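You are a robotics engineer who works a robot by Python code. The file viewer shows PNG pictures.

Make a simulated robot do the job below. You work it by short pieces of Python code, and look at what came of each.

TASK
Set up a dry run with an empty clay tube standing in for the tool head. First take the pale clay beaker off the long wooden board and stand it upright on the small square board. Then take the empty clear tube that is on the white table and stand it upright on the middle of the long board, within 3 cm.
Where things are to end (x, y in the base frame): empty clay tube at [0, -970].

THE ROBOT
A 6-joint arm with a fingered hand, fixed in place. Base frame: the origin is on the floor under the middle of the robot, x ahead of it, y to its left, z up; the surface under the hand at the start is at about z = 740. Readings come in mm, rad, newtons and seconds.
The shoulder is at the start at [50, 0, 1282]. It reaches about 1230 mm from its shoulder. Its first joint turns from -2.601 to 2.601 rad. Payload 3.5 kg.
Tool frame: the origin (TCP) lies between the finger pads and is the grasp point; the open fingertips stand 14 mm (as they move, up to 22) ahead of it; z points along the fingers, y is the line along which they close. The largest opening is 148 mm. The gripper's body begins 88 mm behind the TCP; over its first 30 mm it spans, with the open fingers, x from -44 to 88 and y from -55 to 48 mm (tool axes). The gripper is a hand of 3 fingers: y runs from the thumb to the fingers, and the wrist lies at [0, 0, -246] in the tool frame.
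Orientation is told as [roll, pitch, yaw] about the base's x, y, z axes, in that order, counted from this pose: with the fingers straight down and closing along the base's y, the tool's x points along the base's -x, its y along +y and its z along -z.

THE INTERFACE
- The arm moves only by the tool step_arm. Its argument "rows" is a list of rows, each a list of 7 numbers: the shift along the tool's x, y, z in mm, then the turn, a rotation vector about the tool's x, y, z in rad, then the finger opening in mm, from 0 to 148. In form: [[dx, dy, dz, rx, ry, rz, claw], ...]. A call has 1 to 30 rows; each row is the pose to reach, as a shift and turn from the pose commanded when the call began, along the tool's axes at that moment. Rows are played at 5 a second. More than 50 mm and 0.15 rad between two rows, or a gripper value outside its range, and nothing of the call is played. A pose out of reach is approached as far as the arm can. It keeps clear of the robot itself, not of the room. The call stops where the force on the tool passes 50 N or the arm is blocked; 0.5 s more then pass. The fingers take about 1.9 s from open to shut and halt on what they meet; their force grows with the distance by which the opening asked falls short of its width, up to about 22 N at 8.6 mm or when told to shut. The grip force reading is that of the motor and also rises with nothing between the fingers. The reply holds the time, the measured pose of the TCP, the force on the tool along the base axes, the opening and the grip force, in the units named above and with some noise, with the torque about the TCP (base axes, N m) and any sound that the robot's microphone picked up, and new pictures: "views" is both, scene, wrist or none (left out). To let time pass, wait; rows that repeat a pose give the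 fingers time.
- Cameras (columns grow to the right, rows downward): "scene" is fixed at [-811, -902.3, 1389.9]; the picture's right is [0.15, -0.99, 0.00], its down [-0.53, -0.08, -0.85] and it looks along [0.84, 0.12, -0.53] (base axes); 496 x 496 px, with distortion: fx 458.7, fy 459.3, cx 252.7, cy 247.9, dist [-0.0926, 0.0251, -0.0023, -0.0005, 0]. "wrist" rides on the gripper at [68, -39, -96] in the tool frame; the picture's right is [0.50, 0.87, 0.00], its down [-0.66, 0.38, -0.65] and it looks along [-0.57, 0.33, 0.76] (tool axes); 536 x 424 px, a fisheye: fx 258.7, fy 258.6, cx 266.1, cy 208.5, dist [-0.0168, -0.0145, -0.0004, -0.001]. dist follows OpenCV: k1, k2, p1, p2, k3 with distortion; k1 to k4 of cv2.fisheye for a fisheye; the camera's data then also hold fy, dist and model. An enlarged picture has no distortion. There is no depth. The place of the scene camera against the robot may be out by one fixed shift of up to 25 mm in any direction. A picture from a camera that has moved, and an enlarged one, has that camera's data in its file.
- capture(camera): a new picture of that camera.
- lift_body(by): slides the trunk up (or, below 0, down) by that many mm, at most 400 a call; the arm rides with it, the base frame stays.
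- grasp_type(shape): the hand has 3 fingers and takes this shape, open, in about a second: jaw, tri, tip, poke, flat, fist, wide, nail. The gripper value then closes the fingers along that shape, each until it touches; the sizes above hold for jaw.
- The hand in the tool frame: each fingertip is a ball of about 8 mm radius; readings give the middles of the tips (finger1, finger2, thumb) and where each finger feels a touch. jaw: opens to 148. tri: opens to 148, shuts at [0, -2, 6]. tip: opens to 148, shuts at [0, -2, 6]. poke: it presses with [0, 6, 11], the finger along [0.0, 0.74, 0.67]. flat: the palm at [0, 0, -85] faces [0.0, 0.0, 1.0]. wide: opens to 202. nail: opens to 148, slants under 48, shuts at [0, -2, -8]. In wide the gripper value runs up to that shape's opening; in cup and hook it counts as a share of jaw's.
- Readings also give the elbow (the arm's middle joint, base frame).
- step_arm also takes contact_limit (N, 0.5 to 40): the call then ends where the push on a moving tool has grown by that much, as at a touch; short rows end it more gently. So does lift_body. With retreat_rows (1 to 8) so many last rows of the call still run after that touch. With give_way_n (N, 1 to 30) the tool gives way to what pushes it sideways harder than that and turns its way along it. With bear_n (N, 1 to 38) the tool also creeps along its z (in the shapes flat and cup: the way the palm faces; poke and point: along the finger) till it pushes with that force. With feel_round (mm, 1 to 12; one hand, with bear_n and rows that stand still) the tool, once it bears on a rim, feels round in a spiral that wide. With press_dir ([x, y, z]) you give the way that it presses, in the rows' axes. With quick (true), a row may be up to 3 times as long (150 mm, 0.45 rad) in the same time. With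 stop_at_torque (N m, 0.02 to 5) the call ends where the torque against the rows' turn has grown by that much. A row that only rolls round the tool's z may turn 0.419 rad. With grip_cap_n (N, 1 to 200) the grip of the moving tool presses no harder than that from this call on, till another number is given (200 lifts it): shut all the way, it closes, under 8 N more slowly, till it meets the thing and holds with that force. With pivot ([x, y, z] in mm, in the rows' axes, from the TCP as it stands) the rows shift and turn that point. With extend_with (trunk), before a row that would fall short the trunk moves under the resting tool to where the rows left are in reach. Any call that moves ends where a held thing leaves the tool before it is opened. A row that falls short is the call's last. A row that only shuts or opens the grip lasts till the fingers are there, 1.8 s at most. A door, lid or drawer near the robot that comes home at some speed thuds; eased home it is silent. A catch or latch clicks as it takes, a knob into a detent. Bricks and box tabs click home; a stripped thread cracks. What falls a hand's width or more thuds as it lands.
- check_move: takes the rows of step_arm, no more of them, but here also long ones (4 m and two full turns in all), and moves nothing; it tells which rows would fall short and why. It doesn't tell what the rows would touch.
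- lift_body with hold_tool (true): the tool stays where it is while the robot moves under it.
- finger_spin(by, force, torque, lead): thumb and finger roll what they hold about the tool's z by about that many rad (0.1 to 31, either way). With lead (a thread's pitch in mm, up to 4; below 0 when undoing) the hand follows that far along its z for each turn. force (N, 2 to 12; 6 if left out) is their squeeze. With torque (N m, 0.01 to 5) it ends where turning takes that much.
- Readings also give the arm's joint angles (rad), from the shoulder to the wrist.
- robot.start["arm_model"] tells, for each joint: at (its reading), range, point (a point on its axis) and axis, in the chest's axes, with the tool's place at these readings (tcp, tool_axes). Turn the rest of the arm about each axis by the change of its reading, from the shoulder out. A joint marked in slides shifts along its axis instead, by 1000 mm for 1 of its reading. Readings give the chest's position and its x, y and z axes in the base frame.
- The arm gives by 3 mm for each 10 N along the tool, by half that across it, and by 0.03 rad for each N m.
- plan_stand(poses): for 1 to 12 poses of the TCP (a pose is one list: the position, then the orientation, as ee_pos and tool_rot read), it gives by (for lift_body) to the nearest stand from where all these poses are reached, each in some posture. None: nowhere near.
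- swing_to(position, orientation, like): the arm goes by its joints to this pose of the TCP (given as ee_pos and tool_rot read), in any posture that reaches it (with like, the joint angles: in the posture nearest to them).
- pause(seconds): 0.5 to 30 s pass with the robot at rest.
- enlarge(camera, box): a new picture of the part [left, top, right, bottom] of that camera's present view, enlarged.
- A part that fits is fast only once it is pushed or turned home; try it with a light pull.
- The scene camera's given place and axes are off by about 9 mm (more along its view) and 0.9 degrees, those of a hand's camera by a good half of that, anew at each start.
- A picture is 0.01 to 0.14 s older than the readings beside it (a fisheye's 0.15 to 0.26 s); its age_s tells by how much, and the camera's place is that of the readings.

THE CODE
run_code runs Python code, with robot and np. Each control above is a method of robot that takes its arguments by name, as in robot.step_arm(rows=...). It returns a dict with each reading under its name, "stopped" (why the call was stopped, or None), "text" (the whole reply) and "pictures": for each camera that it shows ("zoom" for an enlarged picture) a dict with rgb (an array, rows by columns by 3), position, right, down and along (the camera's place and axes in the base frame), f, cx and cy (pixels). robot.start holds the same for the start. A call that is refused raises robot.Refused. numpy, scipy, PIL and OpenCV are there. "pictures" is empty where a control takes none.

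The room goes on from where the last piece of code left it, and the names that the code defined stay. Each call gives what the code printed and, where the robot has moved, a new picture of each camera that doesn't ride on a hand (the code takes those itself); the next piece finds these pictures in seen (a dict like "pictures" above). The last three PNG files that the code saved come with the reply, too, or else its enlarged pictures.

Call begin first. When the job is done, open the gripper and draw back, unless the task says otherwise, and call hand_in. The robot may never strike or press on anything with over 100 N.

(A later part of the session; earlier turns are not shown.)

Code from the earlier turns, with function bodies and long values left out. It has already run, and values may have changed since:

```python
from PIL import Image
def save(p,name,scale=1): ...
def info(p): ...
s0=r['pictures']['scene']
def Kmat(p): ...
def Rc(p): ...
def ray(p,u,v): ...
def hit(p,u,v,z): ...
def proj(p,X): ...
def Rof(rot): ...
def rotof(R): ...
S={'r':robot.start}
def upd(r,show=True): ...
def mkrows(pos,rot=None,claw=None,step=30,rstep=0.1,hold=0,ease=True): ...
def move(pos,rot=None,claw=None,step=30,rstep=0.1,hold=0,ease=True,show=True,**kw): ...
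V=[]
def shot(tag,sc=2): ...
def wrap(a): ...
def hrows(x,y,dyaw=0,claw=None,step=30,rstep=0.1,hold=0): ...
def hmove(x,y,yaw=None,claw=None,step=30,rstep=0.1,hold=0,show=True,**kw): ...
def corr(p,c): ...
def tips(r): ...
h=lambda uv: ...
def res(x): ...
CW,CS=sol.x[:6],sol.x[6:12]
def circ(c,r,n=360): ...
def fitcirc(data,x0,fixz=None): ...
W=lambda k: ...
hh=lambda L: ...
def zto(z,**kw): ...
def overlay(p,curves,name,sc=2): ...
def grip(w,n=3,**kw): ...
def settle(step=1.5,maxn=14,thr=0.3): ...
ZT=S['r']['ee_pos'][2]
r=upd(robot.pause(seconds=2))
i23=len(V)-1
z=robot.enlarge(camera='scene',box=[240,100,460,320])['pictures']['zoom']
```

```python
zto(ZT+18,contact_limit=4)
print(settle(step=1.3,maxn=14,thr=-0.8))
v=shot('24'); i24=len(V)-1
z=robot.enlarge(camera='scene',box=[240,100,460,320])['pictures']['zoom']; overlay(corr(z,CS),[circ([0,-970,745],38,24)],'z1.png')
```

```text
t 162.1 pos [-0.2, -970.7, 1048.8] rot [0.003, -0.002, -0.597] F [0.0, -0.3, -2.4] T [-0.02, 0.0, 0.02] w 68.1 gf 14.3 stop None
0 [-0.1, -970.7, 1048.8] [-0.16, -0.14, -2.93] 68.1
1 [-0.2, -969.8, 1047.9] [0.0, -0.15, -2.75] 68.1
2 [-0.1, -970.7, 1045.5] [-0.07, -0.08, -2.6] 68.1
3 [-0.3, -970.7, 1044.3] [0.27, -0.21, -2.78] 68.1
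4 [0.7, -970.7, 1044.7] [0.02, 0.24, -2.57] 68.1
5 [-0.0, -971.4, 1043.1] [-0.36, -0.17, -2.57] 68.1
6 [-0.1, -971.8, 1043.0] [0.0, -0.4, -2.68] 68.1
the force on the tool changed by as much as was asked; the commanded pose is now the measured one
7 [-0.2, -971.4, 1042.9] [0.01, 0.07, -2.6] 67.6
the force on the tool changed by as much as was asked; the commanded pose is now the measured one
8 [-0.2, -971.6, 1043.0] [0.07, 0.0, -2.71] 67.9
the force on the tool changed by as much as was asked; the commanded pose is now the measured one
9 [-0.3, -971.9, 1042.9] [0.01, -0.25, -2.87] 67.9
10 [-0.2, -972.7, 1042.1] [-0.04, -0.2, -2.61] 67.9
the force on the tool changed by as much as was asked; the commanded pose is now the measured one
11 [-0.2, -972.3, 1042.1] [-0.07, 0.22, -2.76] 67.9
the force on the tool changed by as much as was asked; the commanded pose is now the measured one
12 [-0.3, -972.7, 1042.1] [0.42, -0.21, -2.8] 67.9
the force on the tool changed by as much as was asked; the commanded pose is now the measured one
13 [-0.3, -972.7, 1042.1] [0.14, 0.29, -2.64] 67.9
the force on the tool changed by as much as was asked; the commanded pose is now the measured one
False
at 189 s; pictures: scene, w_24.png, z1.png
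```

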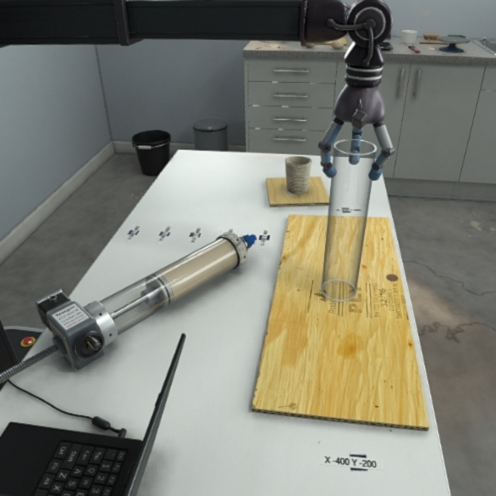

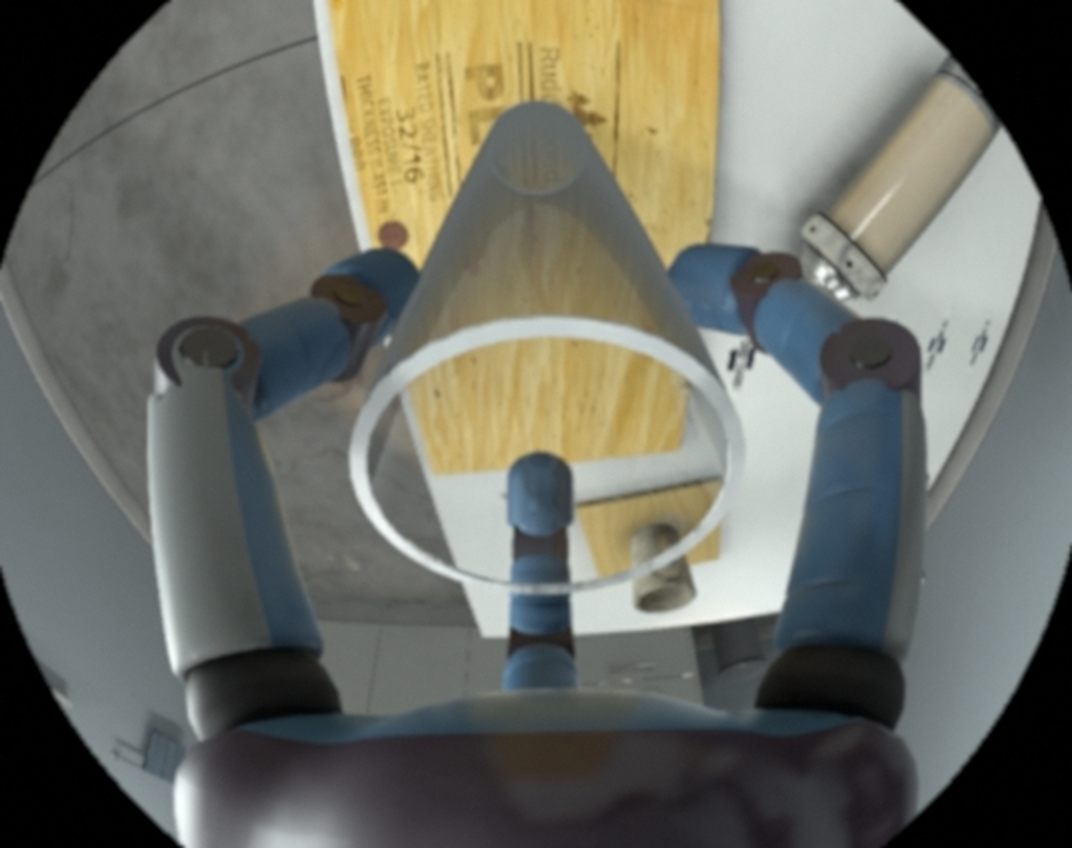

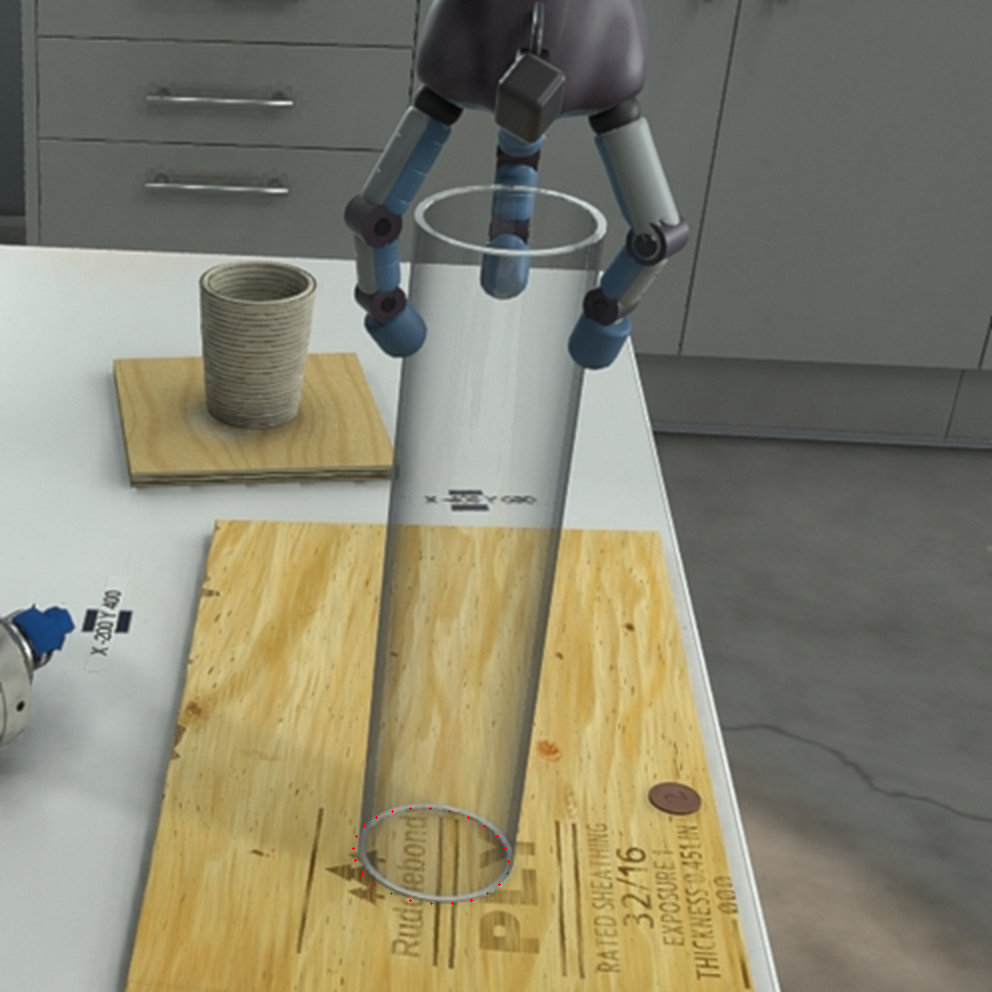

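```python
for i in range(4):
    r=upd(robot.lift_body(by=-1.0,contact_limit=15))
    r=upd(robot.pause(seconds=1.0),False); print(r['ee_pos'],r['mean force'],r['ft_torque'])
    if r['mean force'][2]>-1.0: break
```

```text
t 189.7 pos [-0.2, -973.0, 1042.1] rot [0.003, -0.002, -0.597] F [-0.1, -0.1, -2.5] T [0.01, -0.01, 0.03] w 67.9 gf 14.1 stop None
[0.0, -972.4, 1041.5] [-0.18, 0.06, -2.81] [0.0, 0.03, 0.03]
t 191.4 pos [-0.1, -971.8, 1040.4] rot [0.001, -0.002, -0.597] F [-0.2, -0.7, 7.1] T [0.0, 0.02, 0.01] w 67.9 gf 14.2 stop None
[0.1, -971.8, 1040.2] [0.86, -0.93, 8.34] [-0.05, -0.01, 0.01]
at 192 s; pictures: scene
```

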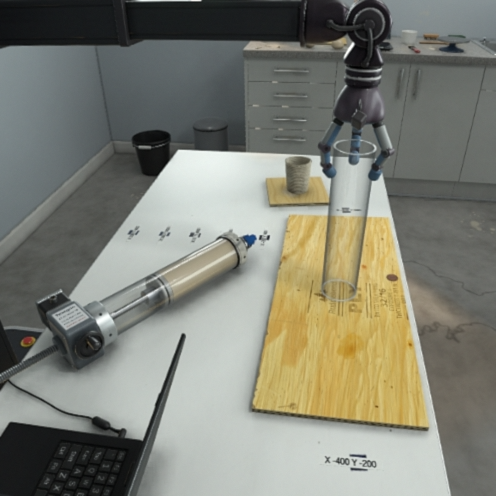

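```python
r=grip(0,4,grip_cap_n=4); print(r.get('mean force'))
S['claw']=125
r=upd(robot.step_arm(rows=[[0,0,0,0,0,0,w] for w in (71,75,80,88,100,125,125)])); print(r.get('touch'))
r=upd(robot.pause(seconds=1.5)); print(r['mean force'],r.get('touch'))
v=shot('25')
z=robot.enlarge(camera='scene',box=[240,100,460,320])['pictures']['zoom']; overlay(corr(z,CS),[circ([0,-970,745],38,24)],'z1.png')
```

```text
t 193.7 pos [0.2, -971.9, 1040.0] rot [0.001, -0.002, -0.597] F [0.9, -0.8, 6.0] T [0.0, -0.02, -0.08] w 70.2 gf 4.3 stop None
[0.84, -1.05, 8.25]
t 197.8 pos [0.4, -972.8, 1042.7] rot [0.003, -0.002, -0.597] F [0.5, -0.3, 0.1] T [-0.03, -0.02, -0.01] w 124.1 gf 0.1 stop None
None
t 199.3 pos [0.4, -972.9, 1042.6] rot [0.003, -0.002, -0.597] F [0.0, 0.1, 0.1] T [0.0, 0.01, 0.02] w 124.1 gf 0.1 stop None
[-0.03, 0.09, 0.05] None
at 200 s; pictures: scene, w_25.png, z1.png
```

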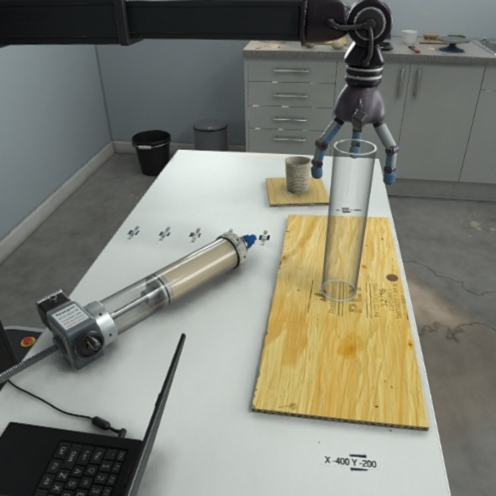

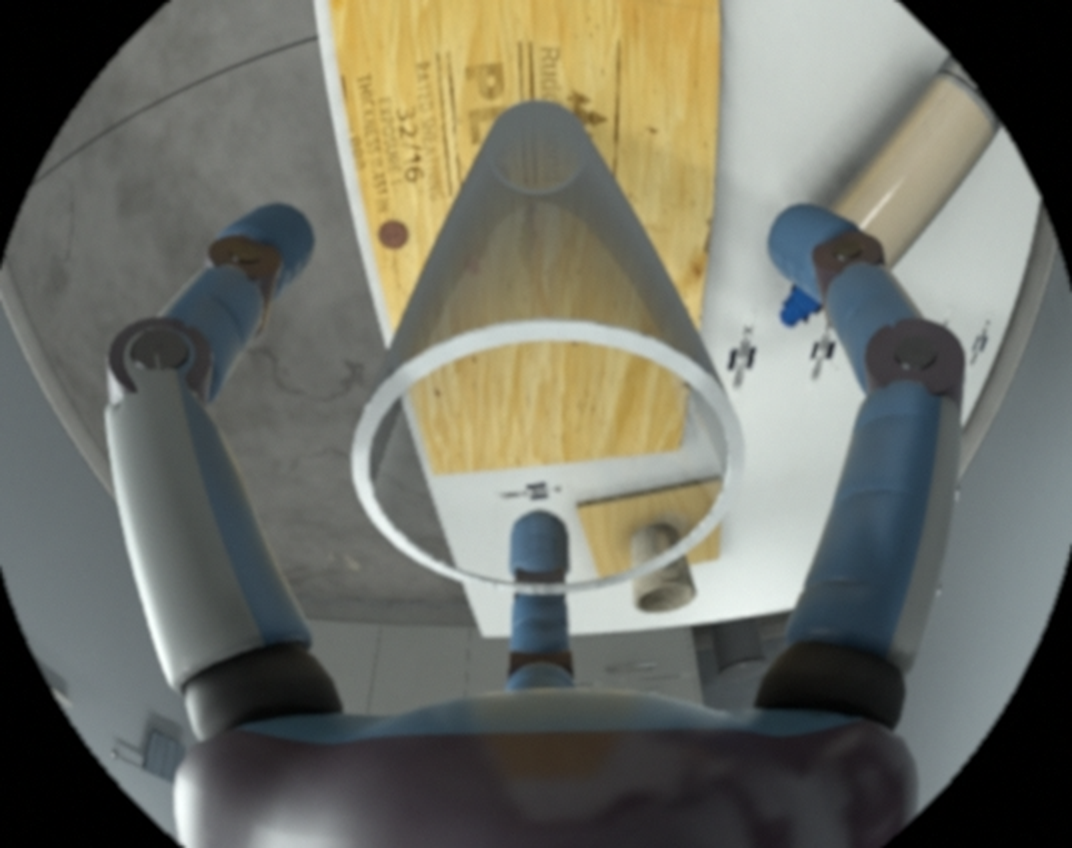

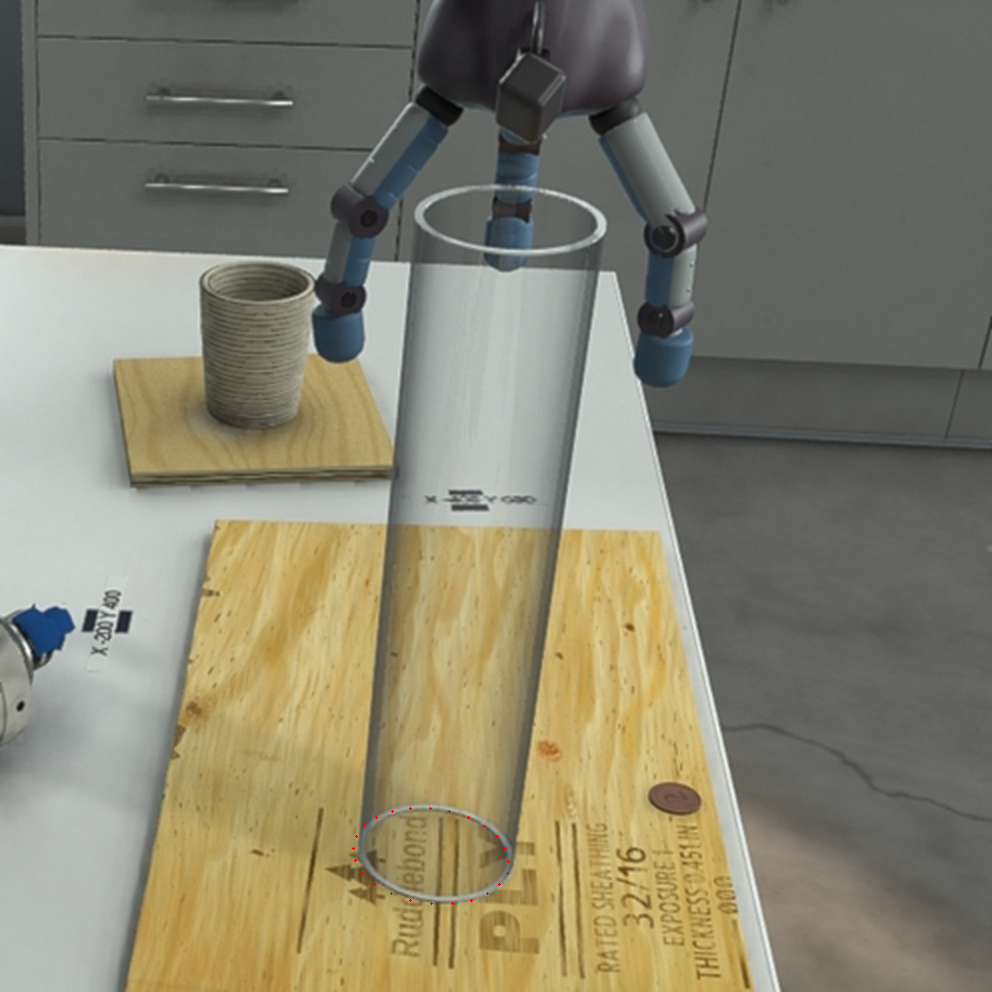

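```python
grip(148,2)
upd(robot.lift_body(by=70,contact_limit=4))
zto(1195)
hmove(120,-720,None,step=25,hold=1)
upd(robot.pause(seconds=3))
z=robot.enlarge(camera='scene',box=[240,100,460,320])['pictures']['zoom']; save(z,'z1.png',2)
print('tube base',fitcirc([(corr(z,CS),hh([(357,848),(513,860),(425,803),(445,903)]))],[0,-970,745,38],745)[0])
a=s0['rgb'].astype(np.uint8); b=robot.capture(camera='scene')['pictures']['scene']['rgb'].astype(np.uint8)
Image.fromarray(np.hstack([a,b,np.clip(np.abs(a.astype(int)-b)*3,0,255).astype(np.uint8)])).save('cmp.png')
```

```text
t 200.8 pos [0.4, -972.9, 1042.6] rot [0.003, -0.002, -0.597] F [-0.4, -0.5, 0.1] T [-0.01, 0.0, 0.0] w 147.0 gf 0.0 stop None
t 205.6 pos [0.9, -972.2, 1111.6] rot [0.003, -0.002, -0.597] F [0.0, 0.7, 0.2] T [-0.02, 0.0, 0.02] w 147.0 gf 0.0 stop None
t 207.1 pos [0.8, -972.3, 1193.9] rot [0.003, -0.002, -0.597] F [0.1, -0.2, -1.0] T [0.01, 0.0, 0.02] w 147.0 gf 0.0 stop None
t 211.0 pos [120.4, -720.2, 1195.7] rot [0.001, -0.002, -0.597] F [0.8, -0.1, 0.1] T [-0.02, -0.03, 0.01] w 147.0 gf 0.0 stop None
t 214.0 pos [120.4, -720.2, 1195.7] rot [0.003, -0.002, -0.597] F [0.1, 0.0, -0.3] T [-0.04, -0.01, -0.02] w 147.0 gf 0.1 stop None
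tube base [   2.5 -972.2  745.    38.8]
at 214 s; pictures: scene, z1.png, cmp.png
```

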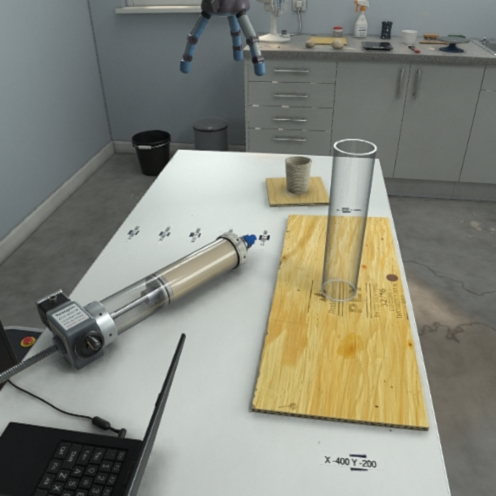

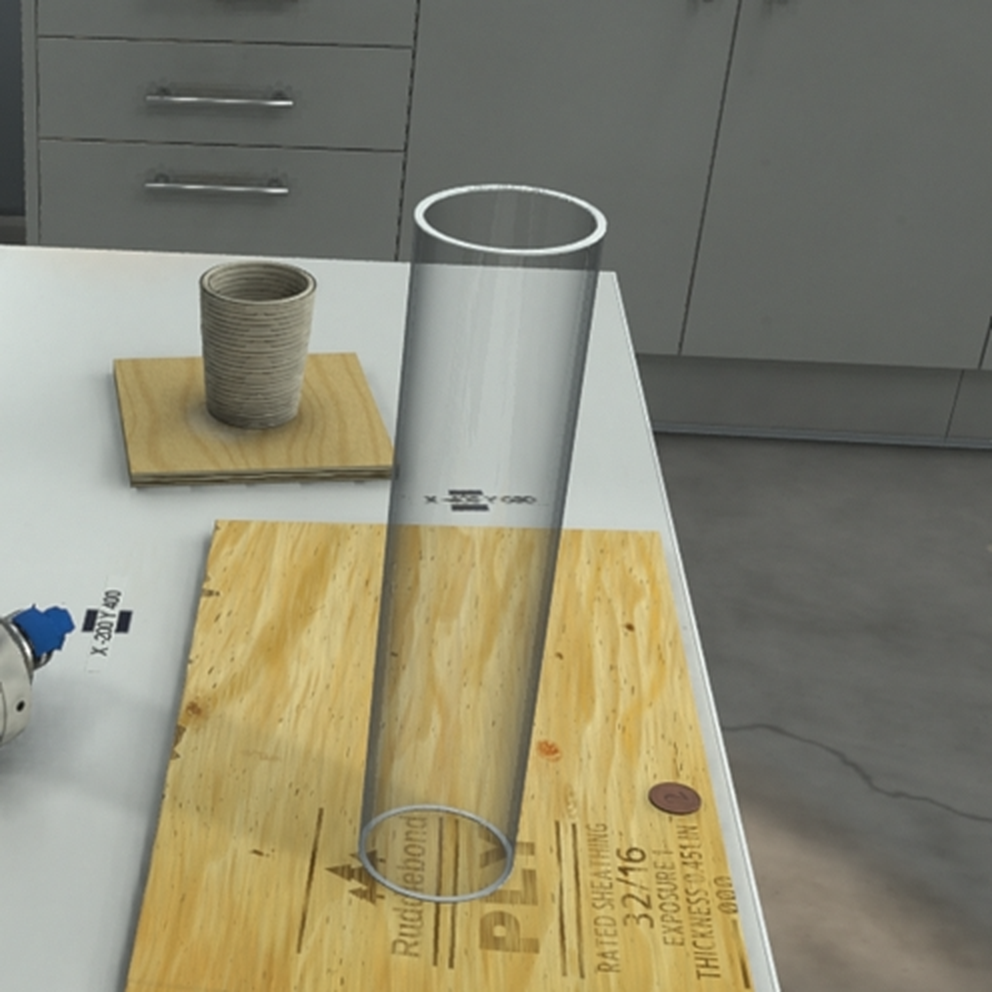

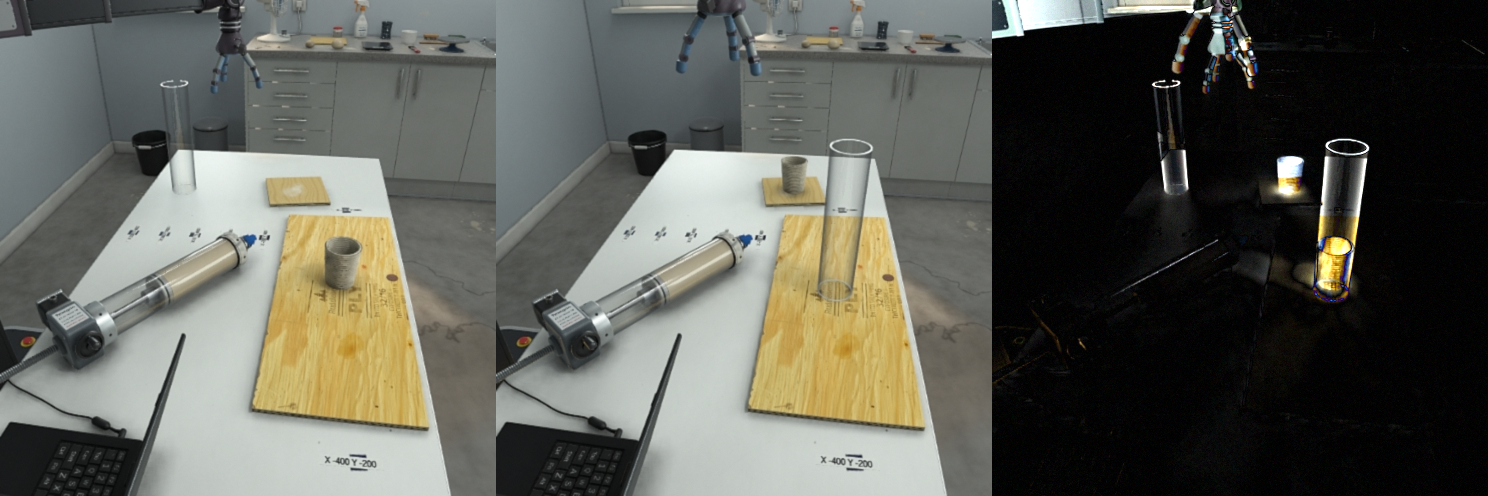

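Request:
hand_in()

```text
Handed in.
```

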